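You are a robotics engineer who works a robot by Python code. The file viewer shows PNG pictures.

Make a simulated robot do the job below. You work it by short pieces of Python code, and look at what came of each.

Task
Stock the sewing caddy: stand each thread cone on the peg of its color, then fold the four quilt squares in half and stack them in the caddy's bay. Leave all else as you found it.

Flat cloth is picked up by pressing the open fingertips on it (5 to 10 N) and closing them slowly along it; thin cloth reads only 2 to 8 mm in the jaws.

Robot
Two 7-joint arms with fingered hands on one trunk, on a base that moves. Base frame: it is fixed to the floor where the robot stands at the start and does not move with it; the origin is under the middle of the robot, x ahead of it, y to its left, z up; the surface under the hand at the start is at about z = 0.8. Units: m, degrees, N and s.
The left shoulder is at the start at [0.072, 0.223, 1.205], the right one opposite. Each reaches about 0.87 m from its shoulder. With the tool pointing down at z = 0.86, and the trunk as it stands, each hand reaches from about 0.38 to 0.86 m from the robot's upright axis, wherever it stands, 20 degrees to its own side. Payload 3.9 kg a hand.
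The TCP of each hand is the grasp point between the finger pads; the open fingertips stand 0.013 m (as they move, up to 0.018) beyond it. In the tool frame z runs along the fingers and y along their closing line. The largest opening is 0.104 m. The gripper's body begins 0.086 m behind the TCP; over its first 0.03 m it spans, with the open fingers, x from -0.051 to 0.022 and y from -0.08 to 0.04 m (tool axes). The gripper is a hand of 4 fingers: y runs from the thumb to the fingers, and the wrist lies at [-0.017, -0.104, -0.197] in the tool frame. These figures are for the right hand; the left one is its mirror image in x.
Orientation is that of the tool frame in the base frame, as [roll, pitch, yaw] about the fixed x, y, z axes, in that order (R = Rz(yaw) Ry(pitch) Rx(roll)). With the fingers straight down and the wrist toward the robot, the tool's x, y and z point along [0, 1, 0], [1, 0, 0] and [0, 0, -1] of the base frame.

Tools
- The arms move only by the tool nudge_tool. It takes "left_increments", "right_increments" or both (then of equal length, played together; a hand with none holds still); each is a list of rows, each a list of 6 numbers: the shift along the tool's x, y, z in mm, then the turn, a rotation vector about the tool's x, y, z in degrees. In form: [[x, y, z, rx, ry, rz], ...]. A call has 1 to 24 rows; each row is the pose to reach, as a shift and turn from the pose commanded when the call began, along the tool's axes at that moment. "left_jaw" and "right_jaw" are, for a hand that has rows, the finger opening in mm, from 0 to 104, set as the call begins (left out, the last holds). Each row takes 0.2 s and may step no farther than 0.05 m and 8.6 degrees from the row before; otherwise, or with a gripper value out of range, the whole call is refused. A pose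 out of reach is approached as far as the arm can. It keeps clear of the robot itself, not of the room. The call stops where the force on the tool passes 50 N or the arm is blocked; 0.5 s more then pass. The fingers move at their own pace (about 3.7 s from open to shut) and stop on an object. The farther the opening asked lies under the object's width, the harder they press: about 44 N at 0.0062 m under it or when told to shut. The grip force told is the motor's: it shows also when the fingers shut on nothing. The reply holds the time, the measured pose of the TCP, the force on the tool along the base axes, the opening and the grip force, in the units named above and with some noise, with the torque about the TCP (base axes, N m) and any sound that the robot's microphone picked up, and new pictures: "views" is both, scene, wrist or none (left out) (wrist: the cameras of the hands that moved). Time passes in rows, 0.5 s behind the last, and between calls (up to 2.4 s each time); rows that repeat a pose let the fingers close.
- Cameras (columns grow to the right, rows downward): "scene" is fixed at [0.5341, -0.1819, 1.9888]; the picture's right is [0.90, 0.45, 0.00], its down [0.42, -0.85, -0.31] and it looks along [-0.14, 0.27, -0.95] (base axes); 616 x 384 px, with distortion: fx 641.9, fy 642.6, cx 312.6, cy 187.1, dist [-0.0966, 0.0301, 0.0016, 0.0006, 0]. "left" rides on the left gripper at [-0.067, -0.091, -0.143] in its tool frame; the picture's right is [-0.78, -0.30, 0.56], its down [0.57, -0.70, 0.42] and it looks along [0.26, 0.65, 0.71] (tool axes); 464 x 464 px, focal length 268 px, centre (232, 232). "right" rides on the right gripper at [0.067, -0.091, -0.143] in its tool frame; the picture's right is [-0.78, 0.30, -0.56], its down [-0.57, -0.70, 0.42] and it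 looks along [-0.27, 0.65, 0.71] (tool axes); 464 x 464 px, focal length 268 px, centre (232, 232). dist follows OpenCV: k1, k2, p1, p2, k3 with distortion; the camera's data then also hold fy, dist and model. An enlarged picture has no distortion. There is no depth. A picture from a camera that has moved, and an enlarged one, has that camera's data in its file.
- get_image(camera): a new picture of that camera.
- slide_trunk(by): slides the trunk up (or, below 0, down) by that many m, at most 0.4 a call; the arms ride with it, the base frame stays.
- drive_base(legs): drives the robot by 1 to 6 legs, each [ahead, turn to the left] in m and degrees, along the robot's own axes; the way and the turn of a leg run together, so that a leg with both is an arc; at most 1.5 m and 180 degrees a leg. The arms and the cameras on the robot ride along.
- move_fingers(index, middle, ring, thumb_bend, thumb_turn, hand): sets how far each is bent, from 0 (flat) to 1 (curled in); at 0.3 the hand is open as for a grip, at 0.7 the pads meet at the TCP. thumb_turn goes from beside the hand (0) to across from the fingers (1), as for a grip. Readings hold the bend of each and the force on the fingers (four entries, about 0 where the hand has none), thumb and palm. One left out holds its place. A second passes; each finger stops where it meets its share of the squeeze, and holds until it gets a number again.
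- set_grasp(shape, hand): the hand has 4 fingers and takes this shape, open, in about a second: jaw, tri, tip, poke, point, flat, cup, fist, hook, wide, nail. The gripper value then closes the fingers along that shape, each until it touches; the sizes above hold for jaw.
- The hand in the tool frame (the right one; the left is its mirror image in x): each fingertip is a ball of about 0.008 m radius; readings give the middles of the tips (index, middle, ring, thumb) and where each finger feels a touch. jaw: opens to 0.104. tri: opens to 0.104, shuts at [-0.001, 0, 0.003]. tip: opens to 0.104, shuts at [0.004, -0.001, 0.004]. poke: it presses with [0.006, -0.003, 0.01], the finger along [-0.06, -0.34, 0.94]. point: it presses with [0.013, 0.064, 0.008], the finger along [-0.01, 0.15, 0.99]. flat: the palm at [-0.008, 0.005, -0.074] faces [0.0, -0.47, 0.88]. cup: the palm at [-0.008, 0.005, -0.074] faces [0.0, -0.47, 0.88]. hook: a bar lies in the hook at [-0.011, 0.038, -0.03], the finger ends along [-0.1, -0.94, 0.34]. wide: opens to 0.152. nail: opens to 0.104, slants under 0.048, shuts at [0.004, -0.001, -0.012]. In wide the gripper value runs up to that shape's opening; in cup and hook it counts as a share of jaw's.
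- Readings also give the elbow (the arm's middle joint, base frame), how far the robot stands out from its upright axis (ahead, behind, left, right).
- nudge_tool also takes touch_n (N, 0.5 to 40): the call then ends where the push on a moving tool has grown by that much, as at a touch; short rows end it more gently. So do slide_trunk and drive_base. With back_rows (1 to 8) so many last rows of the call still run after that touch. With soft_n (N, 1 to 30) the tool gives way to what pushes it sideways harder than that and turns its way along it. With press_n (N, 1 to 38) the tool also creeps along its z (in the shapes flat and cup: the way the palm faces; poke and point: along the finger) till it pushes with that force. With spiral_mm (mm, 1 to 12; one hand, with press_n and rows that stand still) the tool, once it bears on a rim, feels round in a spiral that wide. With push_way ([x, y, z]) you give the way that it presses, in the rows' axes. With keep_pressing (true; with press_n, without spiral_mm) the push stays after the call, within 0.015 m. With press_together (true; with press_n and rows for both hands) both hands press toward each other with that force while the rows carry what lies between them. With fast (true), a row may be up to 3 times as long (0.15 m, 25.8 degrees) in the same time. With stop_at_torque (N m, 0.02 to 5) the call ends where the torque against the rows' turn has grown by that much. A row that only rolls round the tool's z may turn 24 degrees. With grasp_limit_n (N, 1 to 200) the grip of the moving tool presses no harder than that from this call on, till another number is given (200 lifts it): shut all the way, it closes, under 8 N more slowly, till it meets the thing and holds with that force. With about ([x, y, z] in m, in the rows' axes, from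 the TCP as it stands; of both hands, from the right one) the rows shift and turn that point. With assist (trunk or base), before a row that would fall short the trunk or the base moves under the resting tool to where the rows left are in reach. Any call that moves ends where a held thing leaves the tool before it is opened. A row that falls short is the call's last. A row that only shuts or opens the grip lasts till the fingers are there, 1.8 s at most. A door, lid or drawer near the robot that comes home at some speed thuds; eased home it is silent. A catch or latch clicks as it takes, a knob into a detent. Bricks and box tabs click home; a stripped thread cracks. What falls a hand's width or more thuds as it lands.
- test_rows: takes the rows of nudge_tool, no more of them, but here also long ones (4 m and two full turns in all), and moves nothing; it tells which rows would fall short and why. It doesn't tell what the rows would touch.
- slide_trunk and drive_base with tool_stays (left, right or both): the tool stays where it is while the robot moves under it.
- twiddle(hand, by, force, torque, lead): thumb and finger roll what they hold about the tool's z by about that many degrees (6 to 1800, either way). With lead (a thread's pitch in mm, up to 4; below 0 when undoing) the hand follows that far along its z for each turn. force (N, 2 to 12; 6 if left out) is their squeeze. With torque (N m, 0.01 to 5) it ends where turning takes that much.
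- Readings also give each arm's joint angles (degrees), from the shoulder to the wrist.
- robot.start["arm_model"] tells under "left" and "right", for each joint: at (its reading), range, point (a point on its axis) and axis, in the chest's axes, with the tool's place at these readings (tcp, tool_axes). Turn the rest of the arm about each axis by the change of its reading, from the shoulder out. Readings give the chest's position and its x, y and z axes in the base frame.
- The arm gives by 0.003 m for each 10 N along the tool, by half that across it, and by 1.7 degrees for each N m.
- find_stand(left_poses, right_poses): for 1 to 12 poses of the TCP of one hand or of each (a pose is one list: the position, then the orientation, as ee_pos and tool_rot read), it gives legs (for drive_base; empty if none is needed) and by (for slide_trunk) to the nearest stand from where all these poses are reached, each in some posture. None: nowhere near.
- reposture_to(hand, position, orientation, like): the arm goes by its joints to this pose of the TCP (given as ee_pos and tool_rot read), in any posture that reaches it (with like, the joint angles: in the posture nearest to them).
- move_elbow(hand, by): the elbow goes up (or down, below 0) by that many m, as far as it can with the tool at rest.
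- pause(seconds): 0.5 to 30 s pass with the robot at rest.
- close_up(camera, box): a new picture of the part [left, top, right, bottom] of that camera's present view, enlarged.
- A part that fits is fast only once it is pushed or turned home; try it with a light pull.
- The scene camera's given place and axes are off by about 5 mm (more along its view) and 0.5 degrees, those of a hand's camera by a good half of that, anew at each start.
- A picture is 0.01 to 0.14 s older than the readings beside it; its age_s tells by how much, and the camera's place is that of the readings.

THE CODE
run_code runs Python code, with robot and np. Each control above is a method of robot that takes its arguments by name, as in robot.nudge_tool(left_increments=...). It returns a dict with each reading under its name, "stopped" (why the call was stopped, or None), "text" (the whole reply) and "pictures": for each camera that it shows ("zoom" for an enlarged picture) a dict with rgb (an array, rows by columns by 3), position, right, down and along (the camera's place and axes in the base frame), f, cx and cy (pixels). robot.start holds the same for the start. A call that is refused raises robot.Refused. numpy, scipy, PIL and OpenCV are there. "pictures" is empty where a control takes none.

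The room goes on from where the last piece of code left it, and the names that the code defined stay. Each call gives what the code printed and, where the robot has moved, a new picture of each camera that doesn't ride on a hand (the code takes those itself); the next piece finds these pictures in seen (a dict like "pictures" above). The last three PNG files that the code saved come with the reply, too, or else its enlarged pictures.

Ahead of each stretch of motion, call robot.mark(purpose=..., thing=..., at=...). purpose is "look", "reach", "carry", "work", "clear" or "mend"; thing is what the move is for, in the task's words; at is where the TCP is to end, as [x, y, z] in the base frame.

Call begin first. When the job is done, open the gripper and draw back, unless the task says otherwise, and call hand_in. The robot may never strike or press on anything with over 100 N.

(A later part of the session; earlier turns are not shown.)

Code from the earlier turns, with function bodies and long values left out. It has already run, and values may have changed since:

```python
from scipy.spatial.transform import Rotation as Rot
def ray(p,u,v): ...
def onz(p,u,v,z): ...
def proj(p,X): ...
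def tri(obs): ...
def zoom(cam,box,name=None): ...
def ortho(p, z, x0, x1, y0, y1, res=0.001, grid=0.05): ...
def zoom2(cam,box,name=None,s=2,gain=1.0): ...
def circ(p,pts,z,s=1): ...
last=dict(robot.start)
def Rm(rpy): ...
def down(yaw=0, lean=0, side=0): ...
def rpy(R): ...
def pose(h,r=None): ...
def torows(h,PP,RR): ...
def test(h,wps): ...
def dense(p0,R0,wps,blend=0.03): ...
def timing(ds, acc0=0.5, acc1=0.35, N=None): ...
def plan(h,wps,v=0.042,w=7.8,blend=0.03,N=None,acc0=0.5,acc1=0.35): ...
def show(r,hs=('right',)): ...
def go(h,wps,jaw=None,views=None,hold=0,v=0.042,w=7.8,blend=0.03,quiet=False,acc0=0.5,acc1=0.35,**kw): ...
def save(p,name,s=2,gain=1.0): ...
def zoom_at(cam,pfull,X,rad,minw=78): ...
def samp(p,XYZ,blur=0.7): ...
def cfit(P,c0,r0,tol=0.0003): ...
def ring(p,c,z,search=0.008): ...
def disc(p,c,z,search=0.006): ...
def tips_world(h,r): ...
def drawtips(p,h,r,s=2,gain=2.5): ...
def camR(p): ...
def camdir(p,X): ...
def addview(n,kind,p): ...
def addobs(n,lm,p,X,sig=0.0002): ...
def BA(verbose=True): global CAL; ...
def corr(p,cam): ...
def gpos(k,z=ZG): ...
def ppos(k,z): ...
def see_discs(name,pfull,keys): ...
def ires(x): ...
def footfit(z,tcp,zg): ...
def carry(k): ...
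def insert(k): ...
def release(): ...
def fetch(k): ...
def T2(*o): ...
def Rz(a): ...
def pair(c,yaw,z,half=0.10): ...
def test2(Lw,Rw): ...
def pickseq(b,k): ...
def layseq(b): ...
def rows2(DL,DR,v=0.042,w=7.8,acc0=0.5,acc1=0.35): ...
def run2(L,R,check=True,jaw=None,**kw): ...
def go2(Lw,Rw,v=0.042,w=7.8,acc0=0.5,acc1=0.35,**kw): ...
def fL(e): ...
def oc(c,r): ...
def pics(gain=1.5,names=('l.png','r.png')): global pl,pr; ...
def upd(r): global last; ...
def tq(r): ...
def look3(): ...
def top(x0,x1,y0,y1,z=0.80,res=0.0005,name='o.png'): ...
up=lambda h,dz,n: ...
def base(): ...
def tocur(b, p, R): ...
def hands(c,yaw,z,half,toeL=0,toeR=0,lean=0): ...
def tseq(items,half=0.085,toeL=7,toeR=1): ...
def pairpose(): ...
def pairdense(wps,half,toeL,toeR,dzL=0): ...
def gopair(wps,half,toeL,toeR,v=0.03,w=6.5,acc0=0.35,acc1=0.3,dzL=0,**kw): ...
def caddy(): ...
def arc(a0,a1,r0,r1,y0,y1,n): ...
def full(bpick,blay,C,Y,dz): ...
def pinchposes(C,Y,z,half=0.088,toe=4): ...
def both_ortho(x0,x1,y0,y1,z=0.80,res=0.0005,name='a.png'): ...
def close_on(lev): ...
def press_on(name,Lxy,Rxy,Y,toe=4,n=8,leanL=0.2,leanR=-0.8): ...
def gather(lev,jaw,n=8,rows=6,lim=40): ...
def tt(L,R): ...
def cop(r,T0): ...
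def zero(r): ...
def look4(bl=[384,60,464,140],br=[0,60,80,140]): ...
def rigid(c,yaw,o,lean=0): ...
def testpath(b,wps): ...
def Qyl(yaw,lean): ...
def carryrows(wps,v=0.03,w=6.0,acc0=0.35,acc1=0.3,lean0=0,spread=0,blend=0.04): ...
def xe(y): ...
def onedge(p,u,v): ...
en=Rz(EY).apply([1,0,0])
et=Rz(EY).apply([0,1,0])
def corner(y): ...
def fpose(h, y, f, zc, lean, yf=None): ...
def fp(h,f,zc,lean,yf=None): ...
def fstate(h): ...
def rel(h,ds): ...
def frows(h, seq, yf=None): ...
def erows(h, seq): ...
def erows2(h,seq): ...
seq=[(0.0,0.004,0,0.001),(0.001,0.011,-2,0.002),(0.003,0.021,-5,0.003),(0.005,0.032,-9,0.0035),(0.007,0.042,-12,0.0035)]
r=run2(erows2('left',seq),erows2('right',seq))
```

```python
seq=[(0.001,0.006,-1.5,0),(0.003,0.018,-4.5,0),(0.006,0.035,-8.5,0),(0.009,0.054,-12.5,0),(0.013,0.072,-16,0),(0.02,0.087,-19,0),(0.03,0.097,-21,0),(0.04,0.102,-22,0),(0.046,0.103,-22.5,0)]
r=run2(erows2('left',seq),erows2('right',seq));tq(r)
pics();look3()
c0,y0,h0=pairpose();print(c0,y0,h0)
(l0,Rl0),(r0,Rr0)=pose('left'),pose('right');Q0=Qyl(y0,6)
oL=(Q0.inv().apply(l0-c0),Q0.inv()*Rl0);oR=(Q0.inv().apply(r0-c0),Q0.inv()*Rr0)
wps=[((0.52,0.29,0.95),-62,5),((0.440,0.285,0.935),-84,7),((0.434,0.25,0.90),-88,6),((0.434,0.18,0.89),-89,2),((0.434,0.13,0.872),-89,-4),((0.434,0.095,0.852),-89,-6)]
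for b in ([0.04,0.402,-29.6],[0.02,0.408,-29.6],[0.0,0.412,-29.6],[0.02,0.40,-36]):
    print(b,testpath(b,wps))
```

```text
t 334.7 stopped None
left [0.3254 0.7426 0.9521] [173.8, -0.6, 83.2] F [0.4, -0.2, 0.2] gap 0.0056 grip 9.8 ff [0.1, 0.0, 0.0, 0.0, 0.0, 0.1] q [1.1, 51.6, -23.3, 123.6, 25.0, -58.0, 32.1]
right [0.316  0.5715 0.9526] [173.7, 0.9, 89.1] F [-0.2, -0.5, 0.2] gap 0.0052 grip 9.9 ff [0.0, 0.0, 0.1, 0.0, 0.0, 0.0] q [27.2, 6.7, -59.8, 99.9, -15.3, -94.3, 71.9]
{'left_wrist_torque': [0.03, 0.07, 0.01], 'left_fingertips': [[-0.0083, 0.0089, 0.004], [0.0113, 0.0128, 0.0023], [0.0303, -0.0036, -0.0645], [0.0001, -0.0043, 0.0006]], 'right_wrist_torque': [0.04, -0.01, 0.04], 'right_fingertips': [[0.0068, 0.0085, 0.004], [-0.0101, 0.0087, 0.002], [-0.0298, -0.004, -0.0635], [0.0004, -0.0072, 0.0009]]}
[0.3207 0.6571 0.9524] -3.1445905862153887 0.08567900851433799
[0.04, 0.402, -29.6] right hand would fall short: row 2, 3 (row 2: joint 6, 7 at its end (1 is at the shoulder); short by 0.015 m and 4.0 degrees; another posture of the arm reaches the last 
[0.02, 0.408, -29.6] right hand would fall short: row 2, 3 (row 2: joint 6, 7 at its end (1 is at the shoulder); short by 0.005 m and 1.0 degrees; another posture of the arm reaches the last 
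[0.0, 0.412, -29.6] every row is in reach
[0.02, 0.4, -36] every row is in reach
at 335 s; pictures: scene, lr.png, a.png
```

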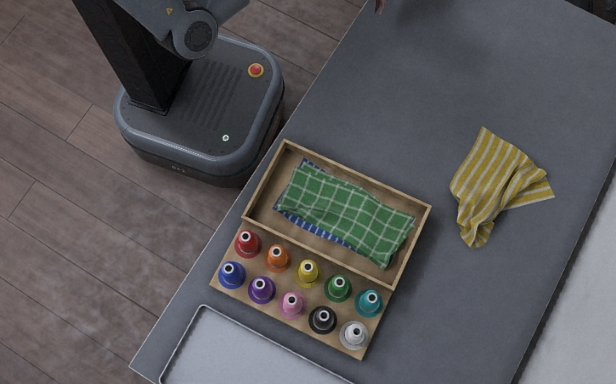

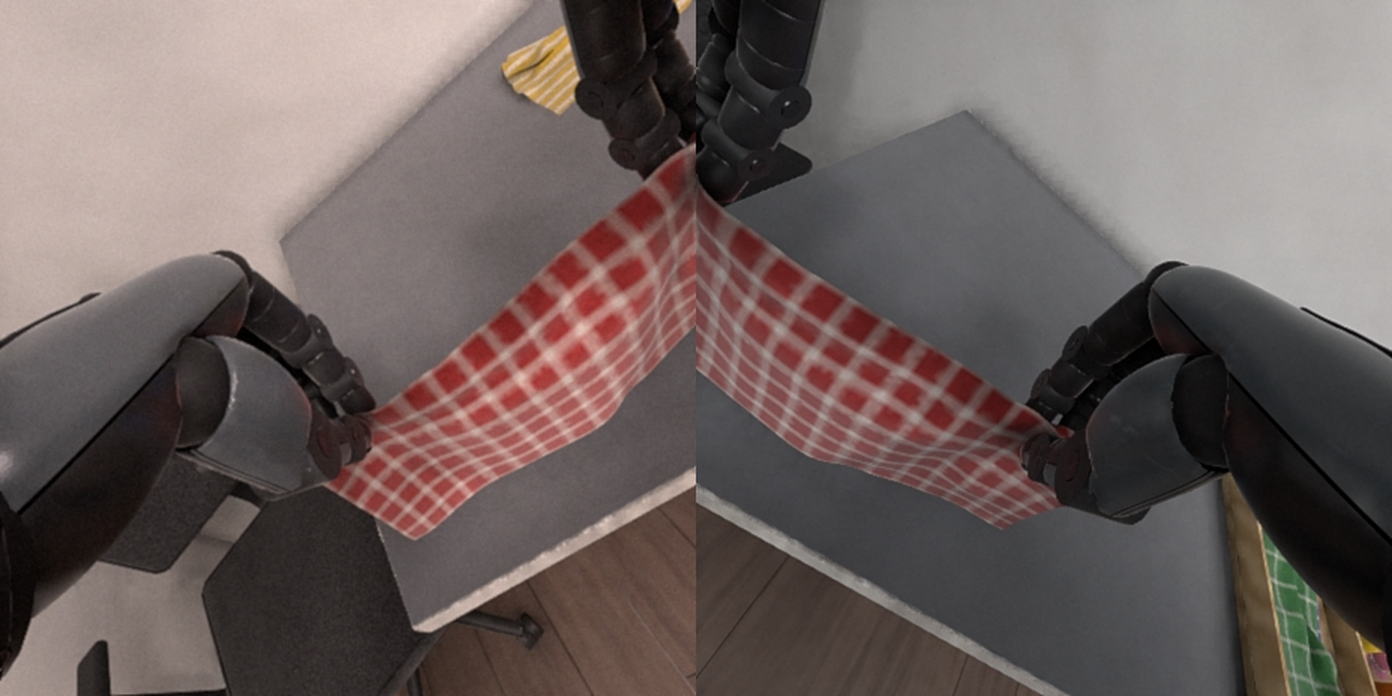

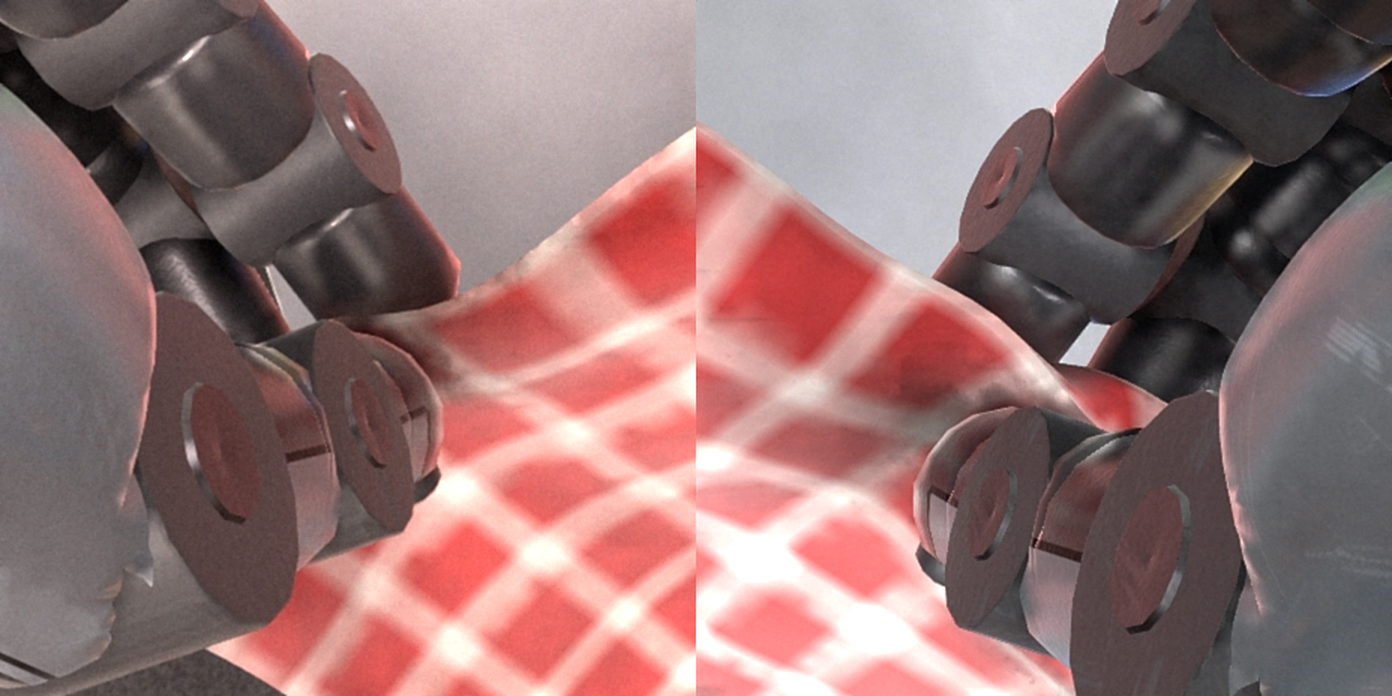

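```python
def arc(b,a,t):
    m=np.radians(b[2]+t/2);k=np.sinc(np.radians(t)/2/np.pi);return [b[0]+a*k*np.cos(m),b[1]+a*k*np.sin(m),b[2]+t]
wps=[((0.49,0.31,0.95),-60,6),((0.440,0.28,0.935),-84,8),((0.434,0.245,0.905),-88,7),((0.434,0.18,0.895),-89,2),((0.434,0.13,0.875),-89,-4),((0.434,0.088,0.855),-89,-8)]
for a,t in [(0.16,-30),(0.15,-33),(0.17,-33),(0.14,-30)]:
    b=arc(base(),a,t);print(a,t,np.round(b,3),testpath(b,wps))
```

```text
0.16 -30 [ -0.015   0.422 -23.6  ] every row is in reach
0.15 -33 [ -0.026   0.42  -26.6  ] every row is in reach
0.17 -33 [ -0.006   0.416 -26.6  ] every row is in reach
0.14 -30 [ -0.035   0.425 -23.6  ] every row is in reach
at 335 s; pictures: scene
```

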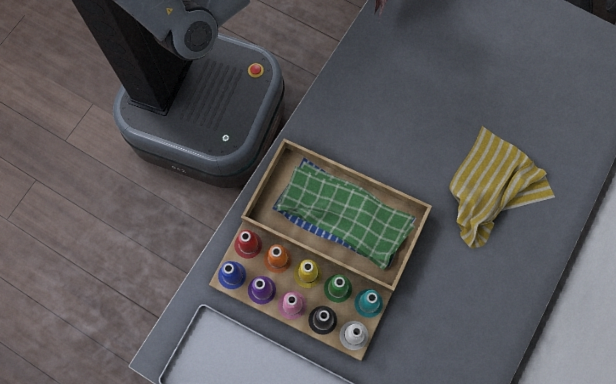

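```python
robot.mark(purpose='carry',thing='red quilt square',at=[0.47,0.28,0.952])
r=upd(robot.drive_base(legs=[[0.16,-31]]));show(r,('left','right'));print(base(),pairpose())
pics();zs=corr(zoom2('scene',[330,70,500,176],'b.png',s=2,gain=1.5),'scene')
zc=top(0.24,0.62,-0.04,0.26,0.84,0.0005)
```

```text
t 337.5 stopped None
left [0.5623 0.4133 0.9523] [173.7, -0.5, 51.8] F [-0.1, -0.2, -0.2] gap 0.0056 grip 9.7 ff [0.0, 0.0, 0.1, 0.0, 0.2, 0.0] q [1.2, 51.5, -23.3, 123.5, 24.9, -57.9, 32.1]
right [0.4644 0.2734 0.953 ] [173.6, 0.9, 57.7] F [-0.1, -0.2, 0.1] gap 0.0052 grip 9.9 ff [0.0, 0.0, 0.0, 0.1, 0.0, 0.0] q [27.1, 6.7, -59.9, 99.8, -15.4, -94.3, 72.0]
[-0.0227, 0.42, -25.1] (array([0.5133, 0.3433, 0.9526]), np.float64(-34.98377343286504), np.float64(0.08537625548125195))
at 339 s; pictures: scene, lr.png, b.png, o.png
```

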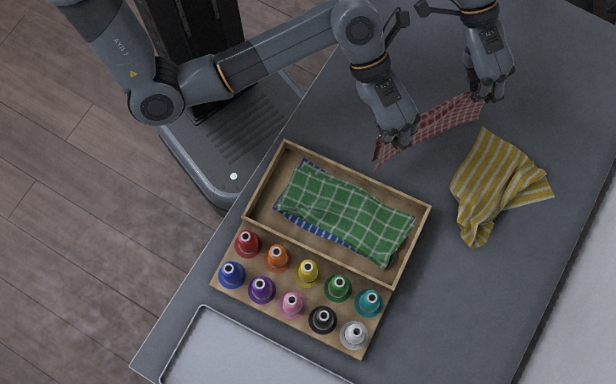

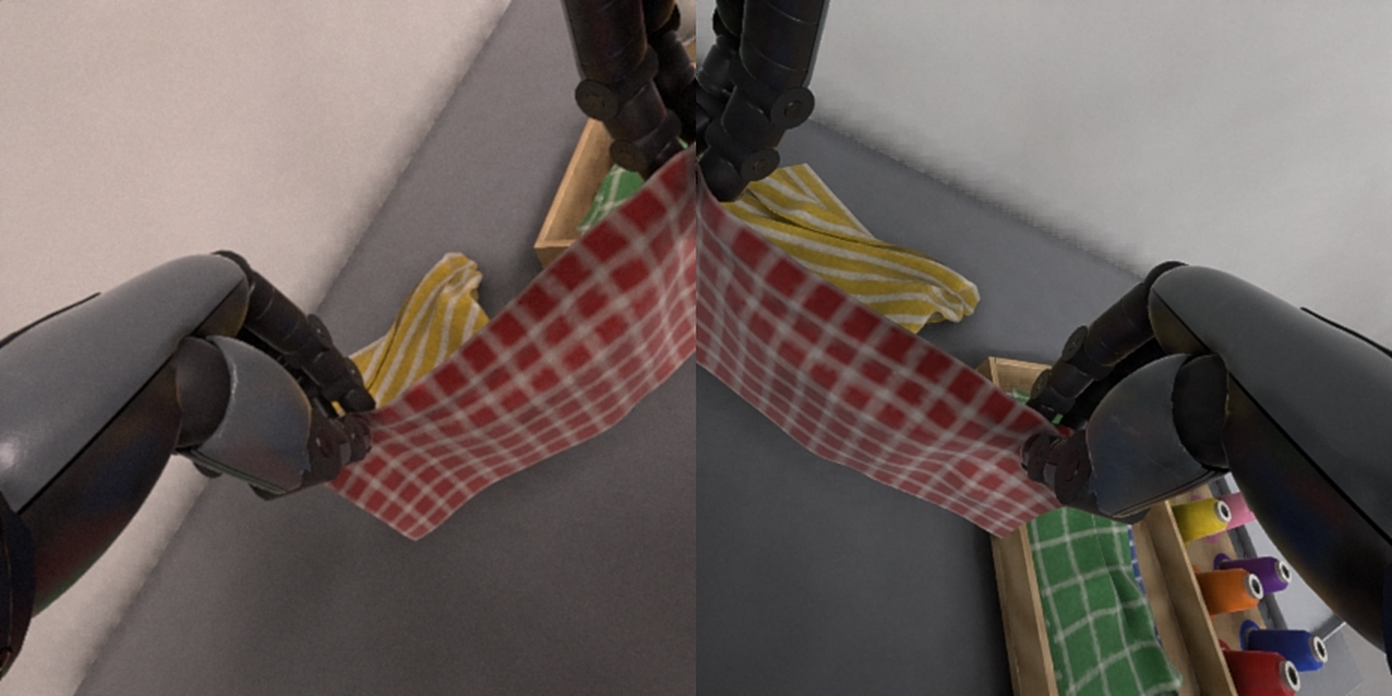

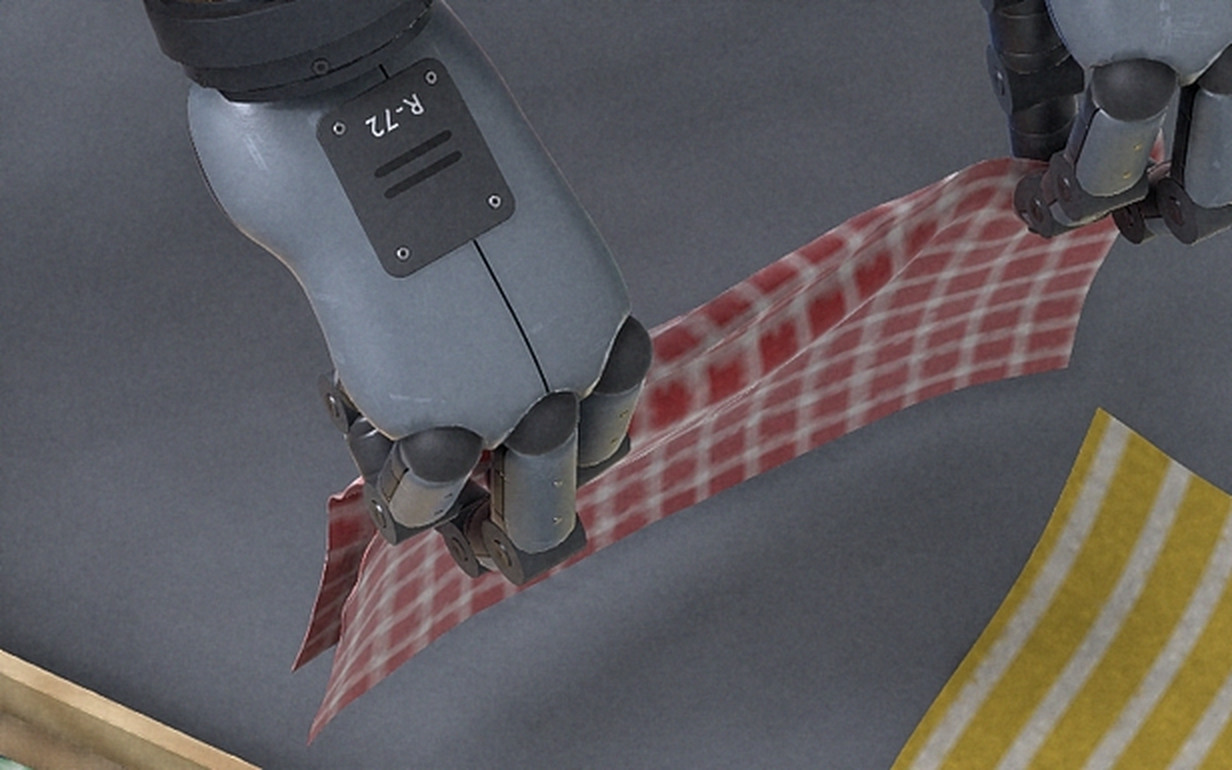

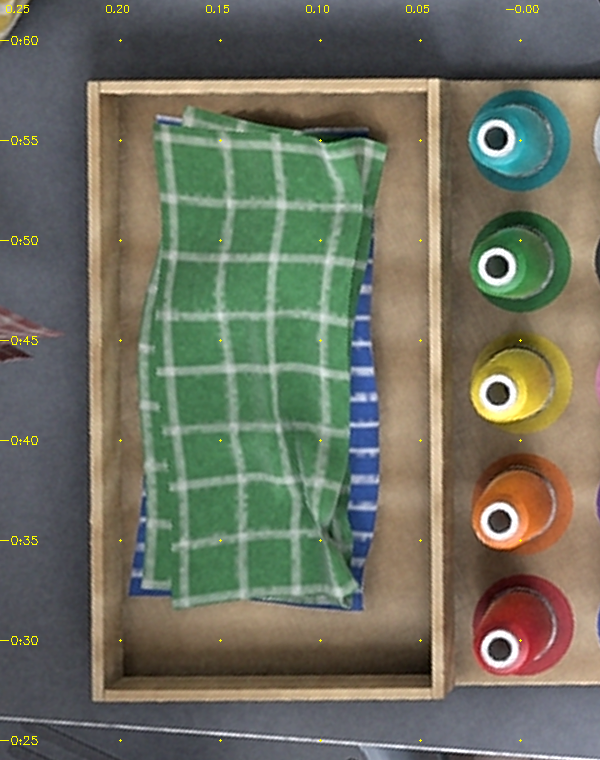

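```python
W=[((0.475,0.315,0.95),-62,7),((0.442,0.285,0.94),-84,8),((0.438,0.245,0.912),-88,7),((0.437,0.18,0.90),-89.5,4),((0.437,0.128,0.878),-89.5,1),((0.437,0.090,0.856),-89.5,0)]
L,R=carryrows(W,v=0.024,w=5.0,lean0=6);t=tt(L,R);print(len(L),t)
assert 'every row' in t
robot.mark(purpose='carry',thing='red quilt square',at=[0.352,0.089,0.856])
r=run2(L,R,check=False);print(pairpose())
pics();both_ortho(0.26,0.60,0.02,0.25,0.818,0.0004)
```

```text
22 every row is in reach
t 345.7 stopped None
left [0.5218 0.09   0.8548] [179.5, 0.0, -2.9] F [-0.2, -0.2, 0.0] gap 0.0056 grip 9.8 ff [0.0, 0.0, 0.0, 0.1, 0.0, 0.0] q [51.5, 13.8, -55.1, 60.4, 65.8, -48.7, -26.4]
right [0.3516 0.0881 0.8557] [179.7, 0.5, 3.3] F [-0.4, -0.2, -0.1] gap 0.0052 grip 9.9 ff [0.0, 0.0, 0.1, 0.0, 0.0, 0.1] q [73.2, 43.2, -110.0, 112.6, 49.0, -89.6, 160.1]
(array([0.4367, 0.089 , 0.8553]), np.float64(-89.36041445779857), np.float64(0.08510530242000203))
at 346 s; pictures: scene, lr.png, a.png
```

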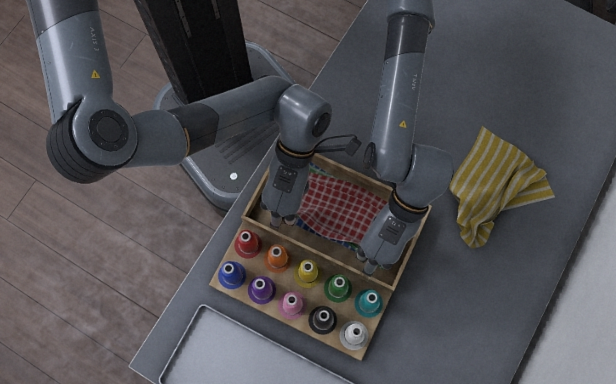

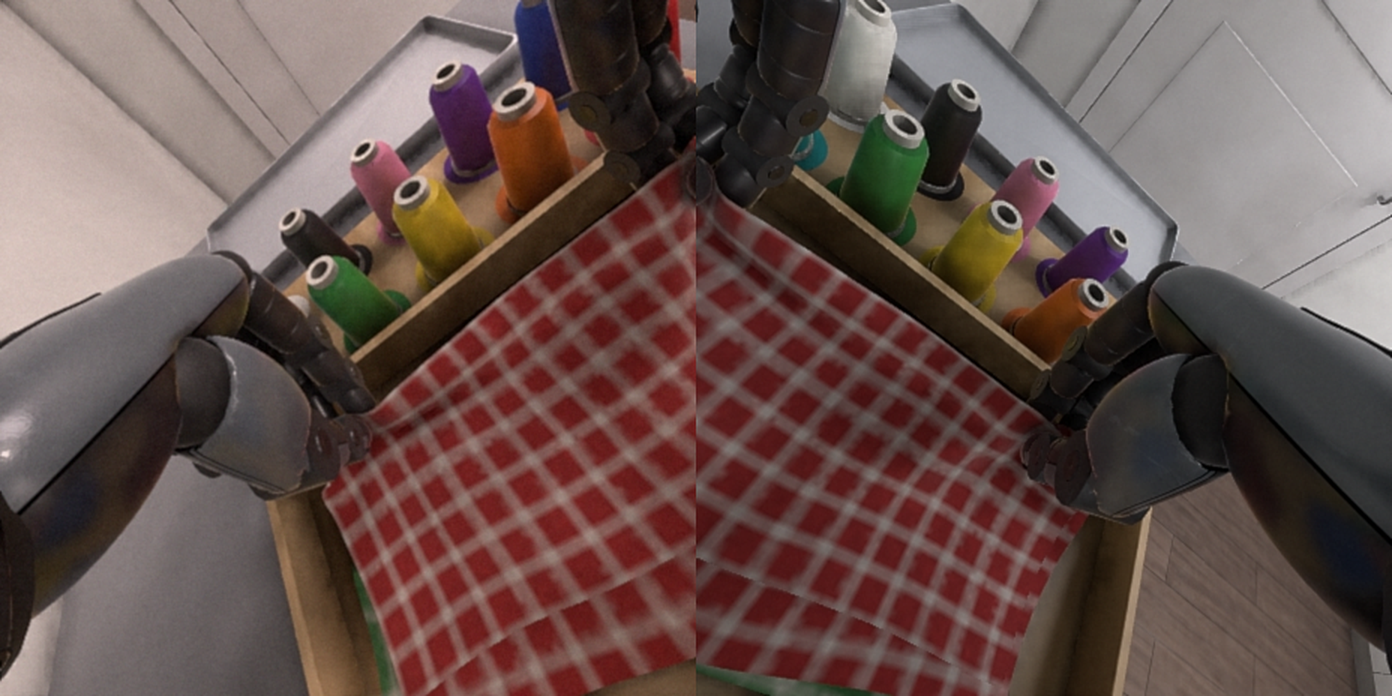

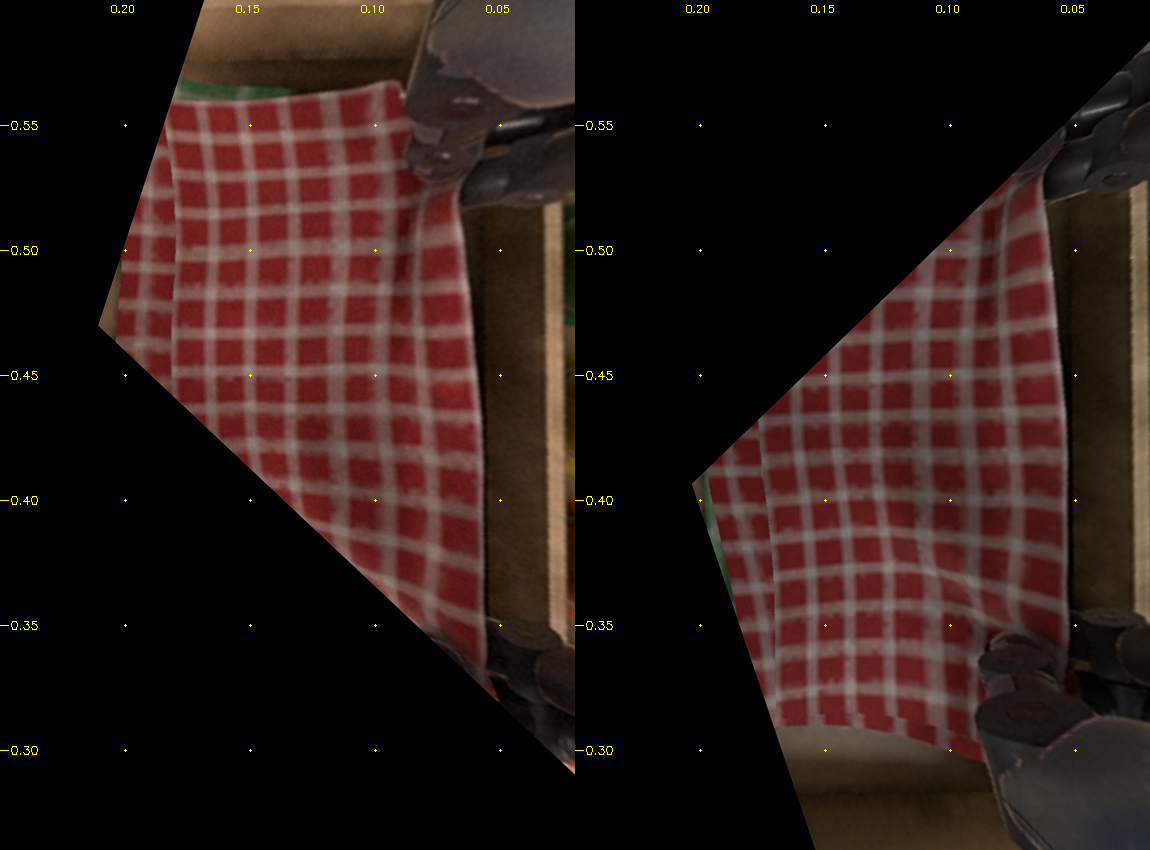

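```python
robot.mark(purpose='clear',thing='red quilt square',at=[0.352,0.10,0.91])
(l0,Rl0),(r0,Rr0)=pose('left'),pose('right')
ds=[[0,0,0],[0,0,0.0005],[0,0,0.002],[0,0,0.006],[0,0.001,0.016],[0,0.004,0.03],[0,0.01,0.044],[0,0.016,0.052]]
L,R=torows('left',[l0+d for d in ds],[Rl0]*len(ds)),torows('right',[r0+d for d in ds],[Rr0]*len(ds));print(tt(L,R))
r=run2(L,R,jaw=24)
pics();both_ortho(0.26,0.60,0.02,0.25,0.82,0.0004)
```

```text
every row is in reach
t 348.4 stopped None
left [0.5217 0.1062 0.907 ] [179.5, 0.0, -2.8] F [0.1, -0.6, -0.1] gap 0.0244 grip 0.1 ff [0.0, 0.1, 0.1, 0.1, 0.0, 0.0] q [50.6, 20.7, -52.7, 73.8, 64.0, -54.8, -19.9]
right [0.3515 0.1046 0.908 ] [179.7, 0.5, 3.3] F [-0.1, -0.4, -0.1] gap 0.0248 grip 0.0 ff [0.1, 0.0, 0.0, 0.0, 0.0, 0.1] q [77.7, 45.8, -106.1, 119.9, 54.3, -94.9, 160.4]
at 348 s; pictures: scene, lr.png, a.png
```

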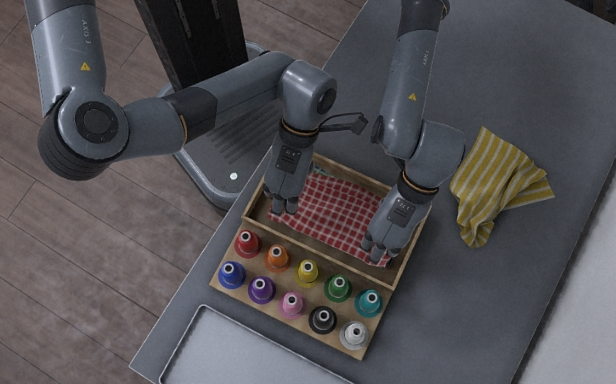

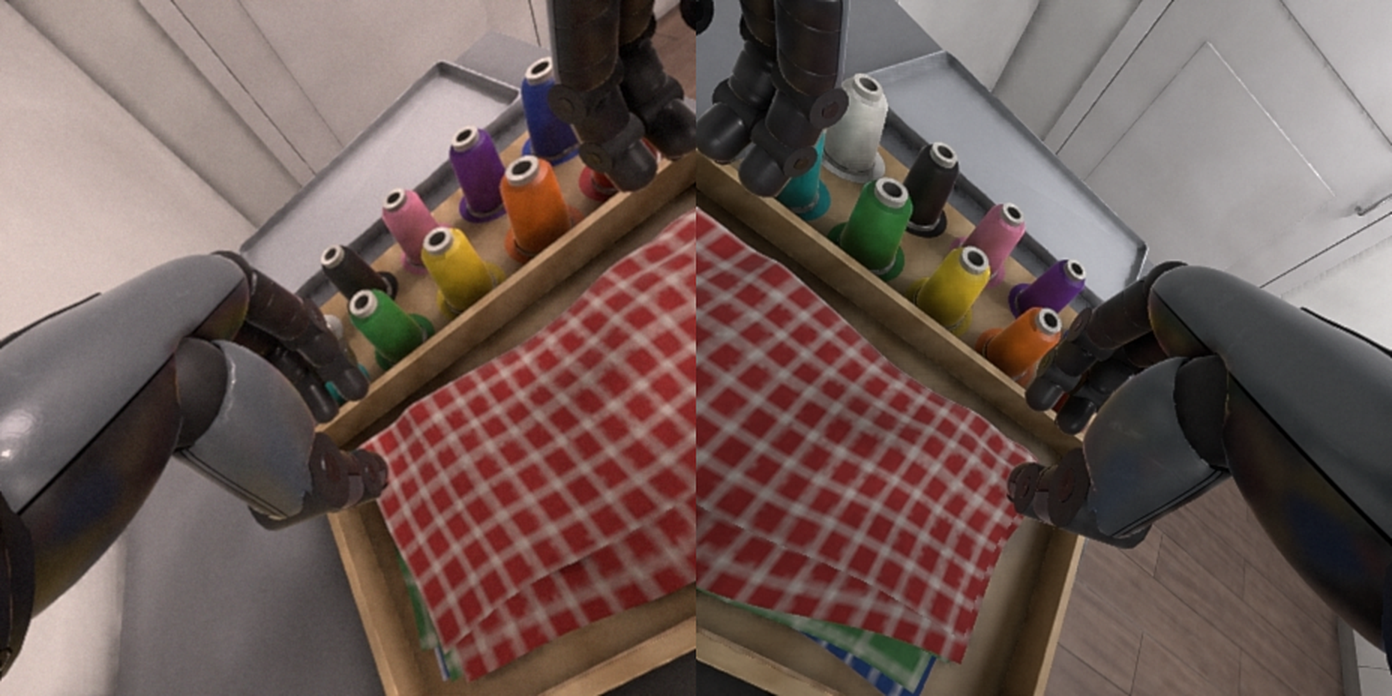

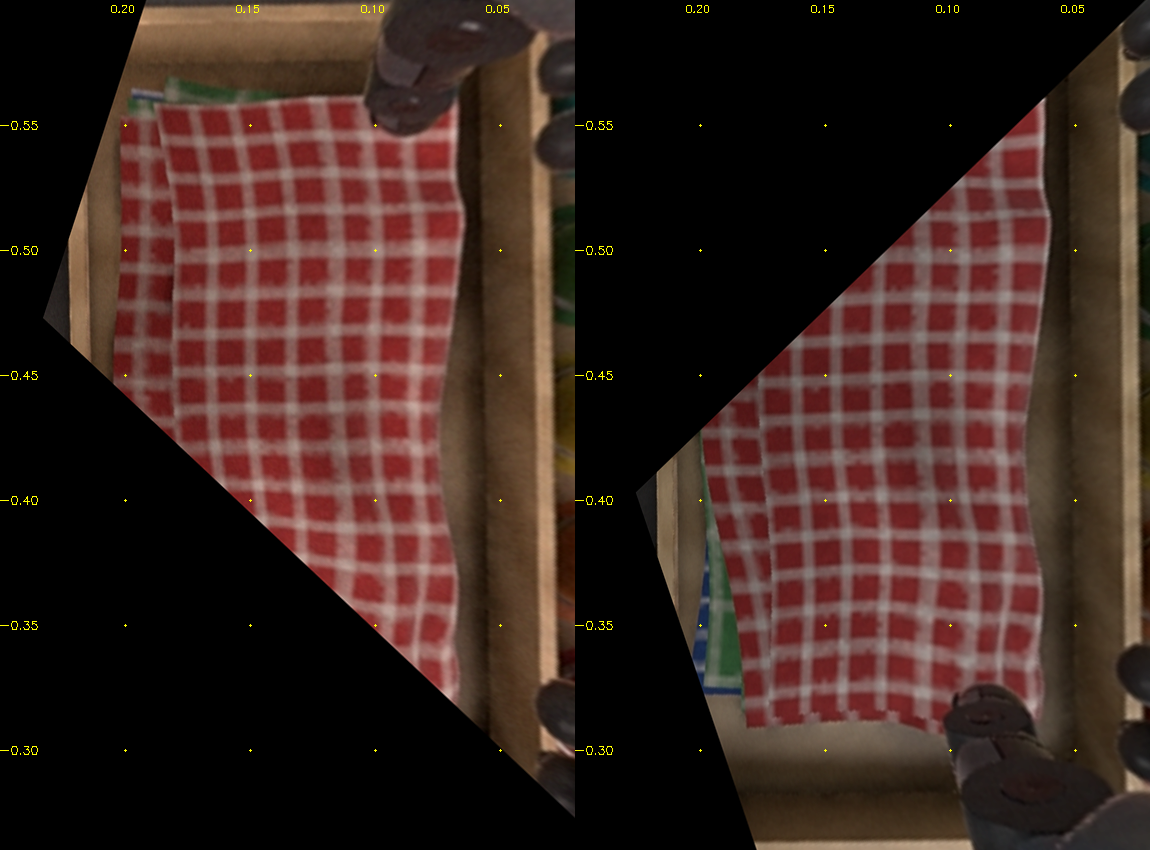

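```python
zy=top(0.57,0.82,0.16,0.46,0.805,0.00025)
```

```text
at 348 s; pictures: o.png
```

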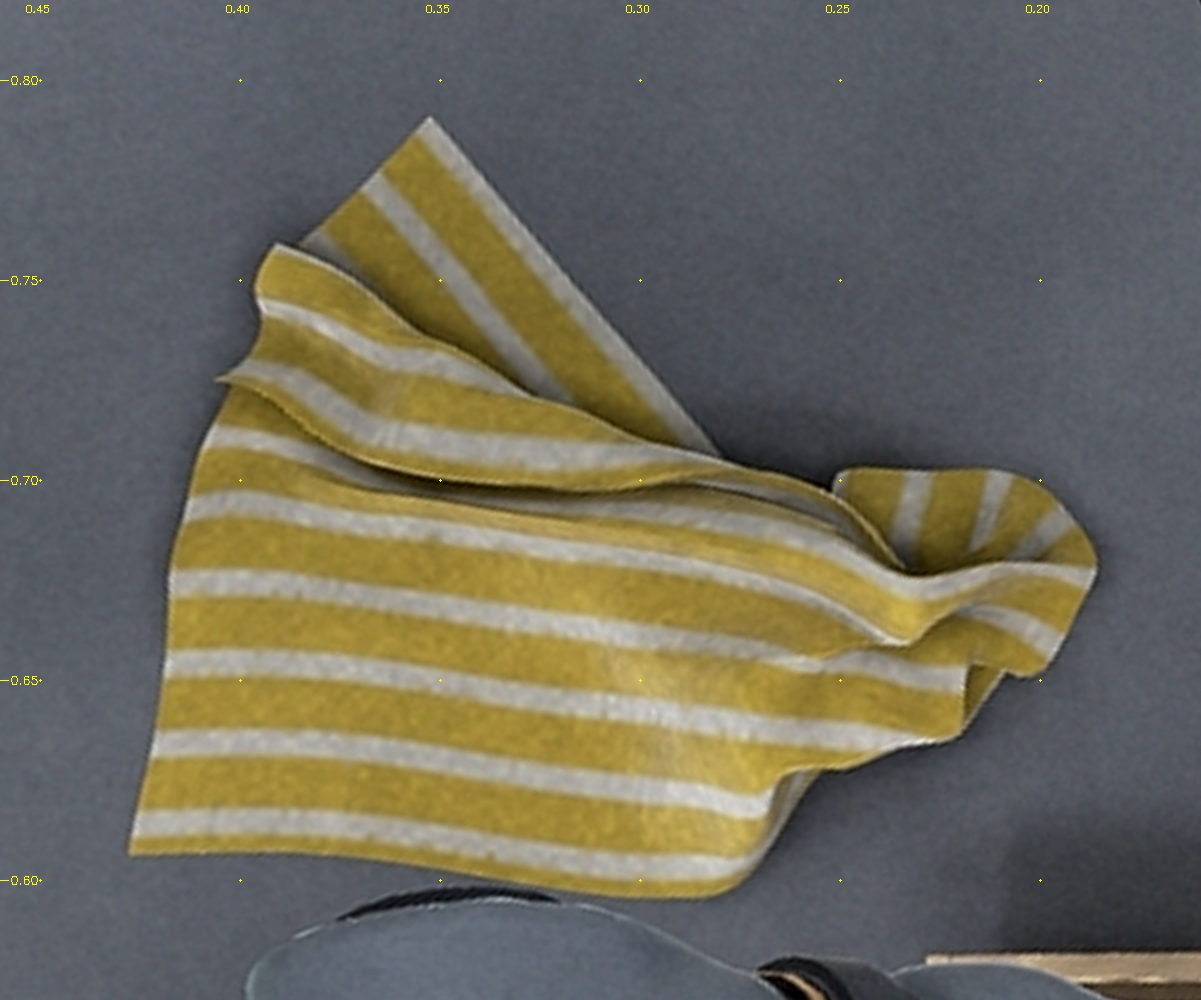

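```python
S1=arc(base(),0.09,25);print(S1)
def tpose(xy,yaw,lean,zc=0.8095,yt=-0.0165):
    # TCP pose with the thumb ball over xy
    Q=down(yaw,lean);return np.r_[xy,zc]-Q.apply([0,yt,0.003]),Q
Ap,Bp=np.array([0.627,0.405]),np.array([0.763,0.352])
for yl,ll,yr,lr_ in [(-55,6,0,32),(-65,6,-5,30),(-50,6,5,35)]:
    Lw=[tpose(Bp,yl,ll,0.84),tpose(Bp,yl,ll),tpose([0.79,0.47],-45,8),tpose([0.71,0.64],-25,10),tpose([0.535,0.68],-7,10)]
    Rw=[tpose(Ap,yr,lr_,0.84),tpose(Ap,yr,lr_),tpose([0.595,0.47],yr,25),tpose([0.555,0.51],yr,18),tpose([0.52,0.475],-1,10)]
    print(yl,test2([tocur(S1,*w) for w in Lw],[tocur(S1,*w) for w in Rw]))
```

```text
[np.float64(0.06433741192547844), np.float64(0.4005224807835377), -0.10000000000000142]
-55 left hand would fall short: row 2, 3 (row 2: the arm is stretched; short by 0.031 m and 0.0 degrees; another posture of the arm reaches the last pose; with assist the rob
-65 left hand would fall short: row 1, 2, 3 (row 1: the arm is stretched; short by 0.016 m and 1.0 degrees; another posture of the arm reaches the last pose; with assist the 
-50 left hand would fall short: row 2, 3 (row 2: the arm is stretched; short by 0.017 m and 0.0 degrees; another posture of the arm reaches the last pose; with assist the rob
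at 348 s; pictures: scene
```

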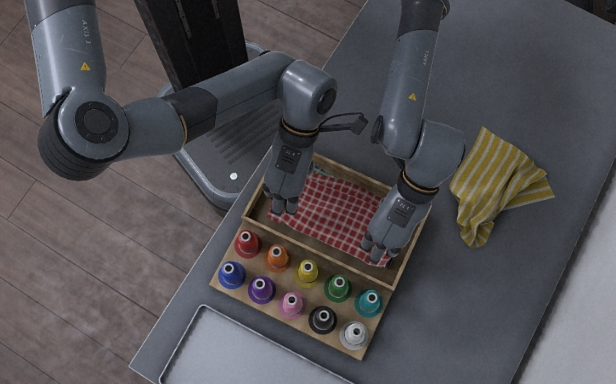

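```python
Bp=np.array([0.760,0.351])
for a,t in [(0.09,15),(0.10,12)]:
  S1=arc(base(),a,t);print(np.round(S1,3))
  for yl,ll,yr,lr_ in [(-55,8,-3,32),(-65,8,-8,30)]:
    Lw=[tpose(Bp,yl,ll,0.84),tpose(Bp,yl,ll),tpose([0.775,0.45],-48,10),tpose([0.71,0.58],-30,10),tpose([0.578,0.578],-19,10)]
    Rw=[tpose(Ap,yr,lr_,0.84),tpose(Ap,yr,lr_),tpose([0.585,0.45],yr,25),tpose([0.555,0.45],yr,18),tpose([0.522,0.382],-13,10)]
    print(yl,test2([tocur(S1,*w) for w in Lw],[tocur(S1,*w) for w in Rw]))
```

```text
[  0.063   0.393 -10.1  ]
-55 every row is in reach
-65 every row is in reach
[  0.072   0.387 -13.1  ]
-55 every row is in reach
-65 every row is in reach
at 348 s; pictures: scene
```

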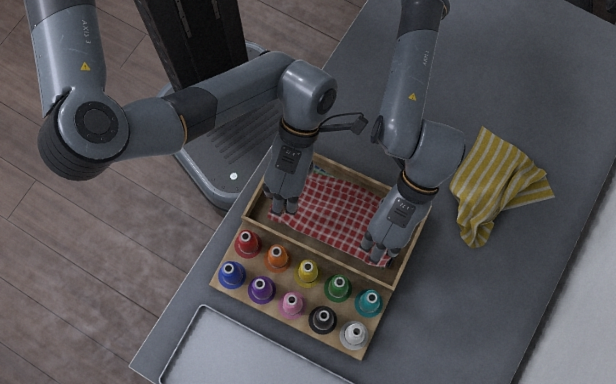

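```python
robot.mark(purpose='mend',thing='yellow quilt square',at=tpose(Ap,-6,31)[0].tolist())
r=upd(robot.drive_base(legs=[[0.095,14]]));print(base())
(l0,Rl0),(r0,Rr0)=pose('left'),pose('right');print(l0,r0)
YT=-0.020
Lw=[tpose([0.735,0.33],-68,6,0.885,YT),tpose(Bp,-62,8,0.832,YT)]
Rw=[tpose([0.575,0.335],-28,24,0.895,YT),tpose(Ap,-6,31,0.832,YT)]
L,R=rows2(dense(l0,Rl0,Lw,0.05),dense(r0,Rr0,Rw,0.05),0.04,7.5,0.4,0.3);t=tt(L,R);print(len(L),t)
```

```text
[0.0703, 0.3912, -10.6]
[0.6722 0.2221 0.906 ] [0.5078 0.1785 0.9071]
12 every row is in reach
at 350 s; pictures: scene
```

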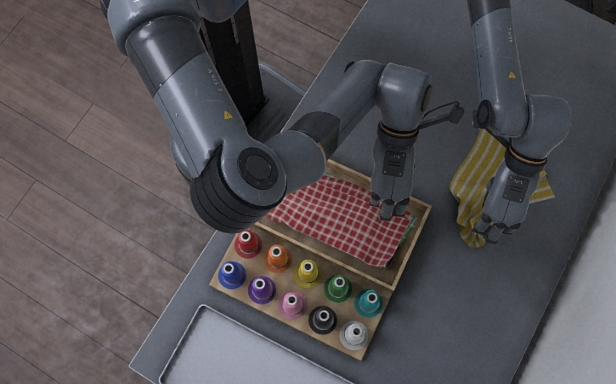

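```python
HP=np.array([[0,0.02,0],[0,-0.02,0],[0.01,0.04,-0.03],[-0.035,0.04,-0.04],[0.01,0.05,-0.06],[-0.035,0.05,-0.06],[0.012,0.03,-0.095],[-0.04,0.03,-0.095],[0.0,-0.02,-0.13],[-0.035,-0.02,-0.13],[0,-0.05,-0.05],[-0.017,-0.07,-0.16],[-0.017,-0.104,-0.197],[0.067,-0.091,-0.143]])
def gap(L,R):
    out=[]
    for a,b in zip(L,R):
        P=[]
        for h,row,m in (('left',a,[-1,1,1]),('right',b,[1,1,1])):
            p,Q=pose(h);P.append(p+Q.apply(np.array(row[:3])/1000)+(Q*Rot.from_rotvec(row[3:],degrees=True)).apply(HP*m))
        out.append(np.linalg.norm(P[0][:,None]-P[1][None],axis=2).min())
    return np.round(out,3)
g=gap(L,R);print(g)
assert g.min()>0.045
r=run2(L,R,check=False,grasp_limit_n=40)
pics();both_ortho(0.57,0.82,0.20,0.47,0.802,0.0004);tq(r)
```

```text
[0.049 0.062 0.08  0.099 0.099 0.085 0.072 0.063 0.053 0.045 0.045 0.046]
Traceback (most recent call last):
  File "code144", line 11, in <module>
    assert g.min()>0.045
           ^^^^^^^^^^^^^
AssertionError
at 350 s; pictures: none, as the robot has not moved
```

```python
Ap=np.array([0.623,0.408]);Bp=np.array([0.762,0.351])
best=None
for yl,ll,yr,lr_ in [(-62,4,-6,36),(-70,4,-6,36),(-52,4,-6,36),(-45,4,0,36),(-75,4,-12,36)]:
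    Lw=[tpose([0.735,0.33],-68,4,0.885,YT),tpose(Bp,yl,ll,0.832,YT)]
    Rw=[tpose([0.57,0.335],-28,26,0.895,YT),tpose(Ap,yr,lr_,0.832,YT)]
    L,R=rows2(dense(l0,Rl0,Lw,0.05),dense(r0,Rr0,Rw,0.05),0.04,7.5,0.4,0.3);g=gap(L,R)
    t=tt(L,R);t2=test2([Lw[-1],tpose(Bp,yl,ll,0.808,YT)],[Rw[-1],tpose(Ap,yr,lr_,0.808,YT)]);print(yl,ll,yr,lr_,g[-3:],t[:60],t2[:60])
    if 'every row' in t and 'every row' in t2 and (best is None or g[-1]>best[0]): best=(g[-1],L,R,(yl,ll,yr,lr_))
print(best[0],best[3])
```

```text
-62 4 -6 36 [0.053 0.056 0.059] every row is in reach every row is in reach
-70 4 -6 36 [0.056 0.056 0.057] every row is in reach every row is in reach
-52 4 -6 36 [0.054 0.054 0.053] every row is in reach every row is in reach
-45 4 0 36 [0.054 0.051 0.052] every row is in reach every row is in reach
-75 4 -12 36 [0.059 0.058 0.058] every row is in reach every row is in reach
0.059 (-62, 4, -6, 36)
at 350 s; pictures: scene
```

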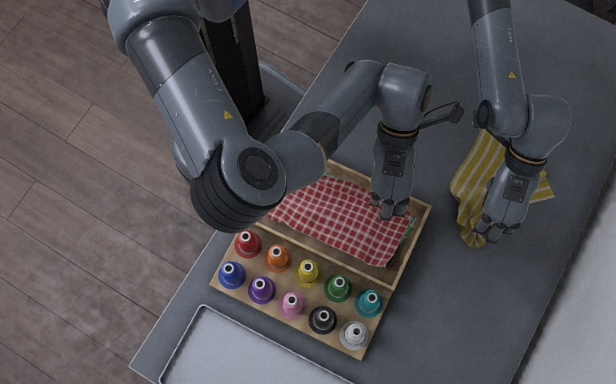

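```python
r=run2(best[1],best[2],check=False,grasp_limit_n=40)
pics();both_ortho(0.57,0.82,0.20,0.47,0.802,0.0004);tq(r)
def tips(h):
    p,R=pose(h);return p+R.apply(last[h+'_fingertips'])[[0,1,3]]
print(tips('left'),tips('right'))
```

```text
t 353.2 stopped None
left [0.7703 0.3337 0.8378] [176.0, 0.0, 28.2] F [0.0, -0.5, 0.1] gap 0.0244 grip 0.1 ff [0.0, 0.0, 0.0, 0.0, 0.1, 0.0] q [48.4, 21.8, -46.6, 53.4, 69.7, -42.7, -30.2]
right [0.6366 0.4069 0.8478] [143.7, 0.1, 84.0] F [-0.4, -0.4, 0.5] gap 0.0248 grip 0.0 ff [0.1, 0.1, 0.0, 0.1, 0.0, 0.0] q [68.5, 7.0, -121.8, 74.2, -5.1, -78.7, 137.1]
{'left_wrist_torque': [0.07, -0.01, 0.01], 'left_fingertips': [[-0.0088, 0.0196, 0.0041], [0.0109, 0.0198, 0.0035], [0.0297, -0.0067, -0.0538], [0.0001, -0.0214, 0.0029]], 'right_wrist_torque': [0.02, 0.05, 0.07], 'right_fingertips': [[0.009, 0.0202, 0.0039], [-0.0114, 0.0198, 0.0036], [-0.0304, -0.0068, -0.0535], [-0.0001, -0.0205, 0.0024]]}
[[0.7719 0.3121 0.8351]
 [0.7894 0.3212 0.8357]
 [0.7604 0.3524 0.8334]] [[0.656  0.4139 0.8566]
 [0.6534 0.3937 0.8566]
 [0.6216 0.4084 0.8337]]
at 353 s; pictures: scene, lr.png, a.png
```

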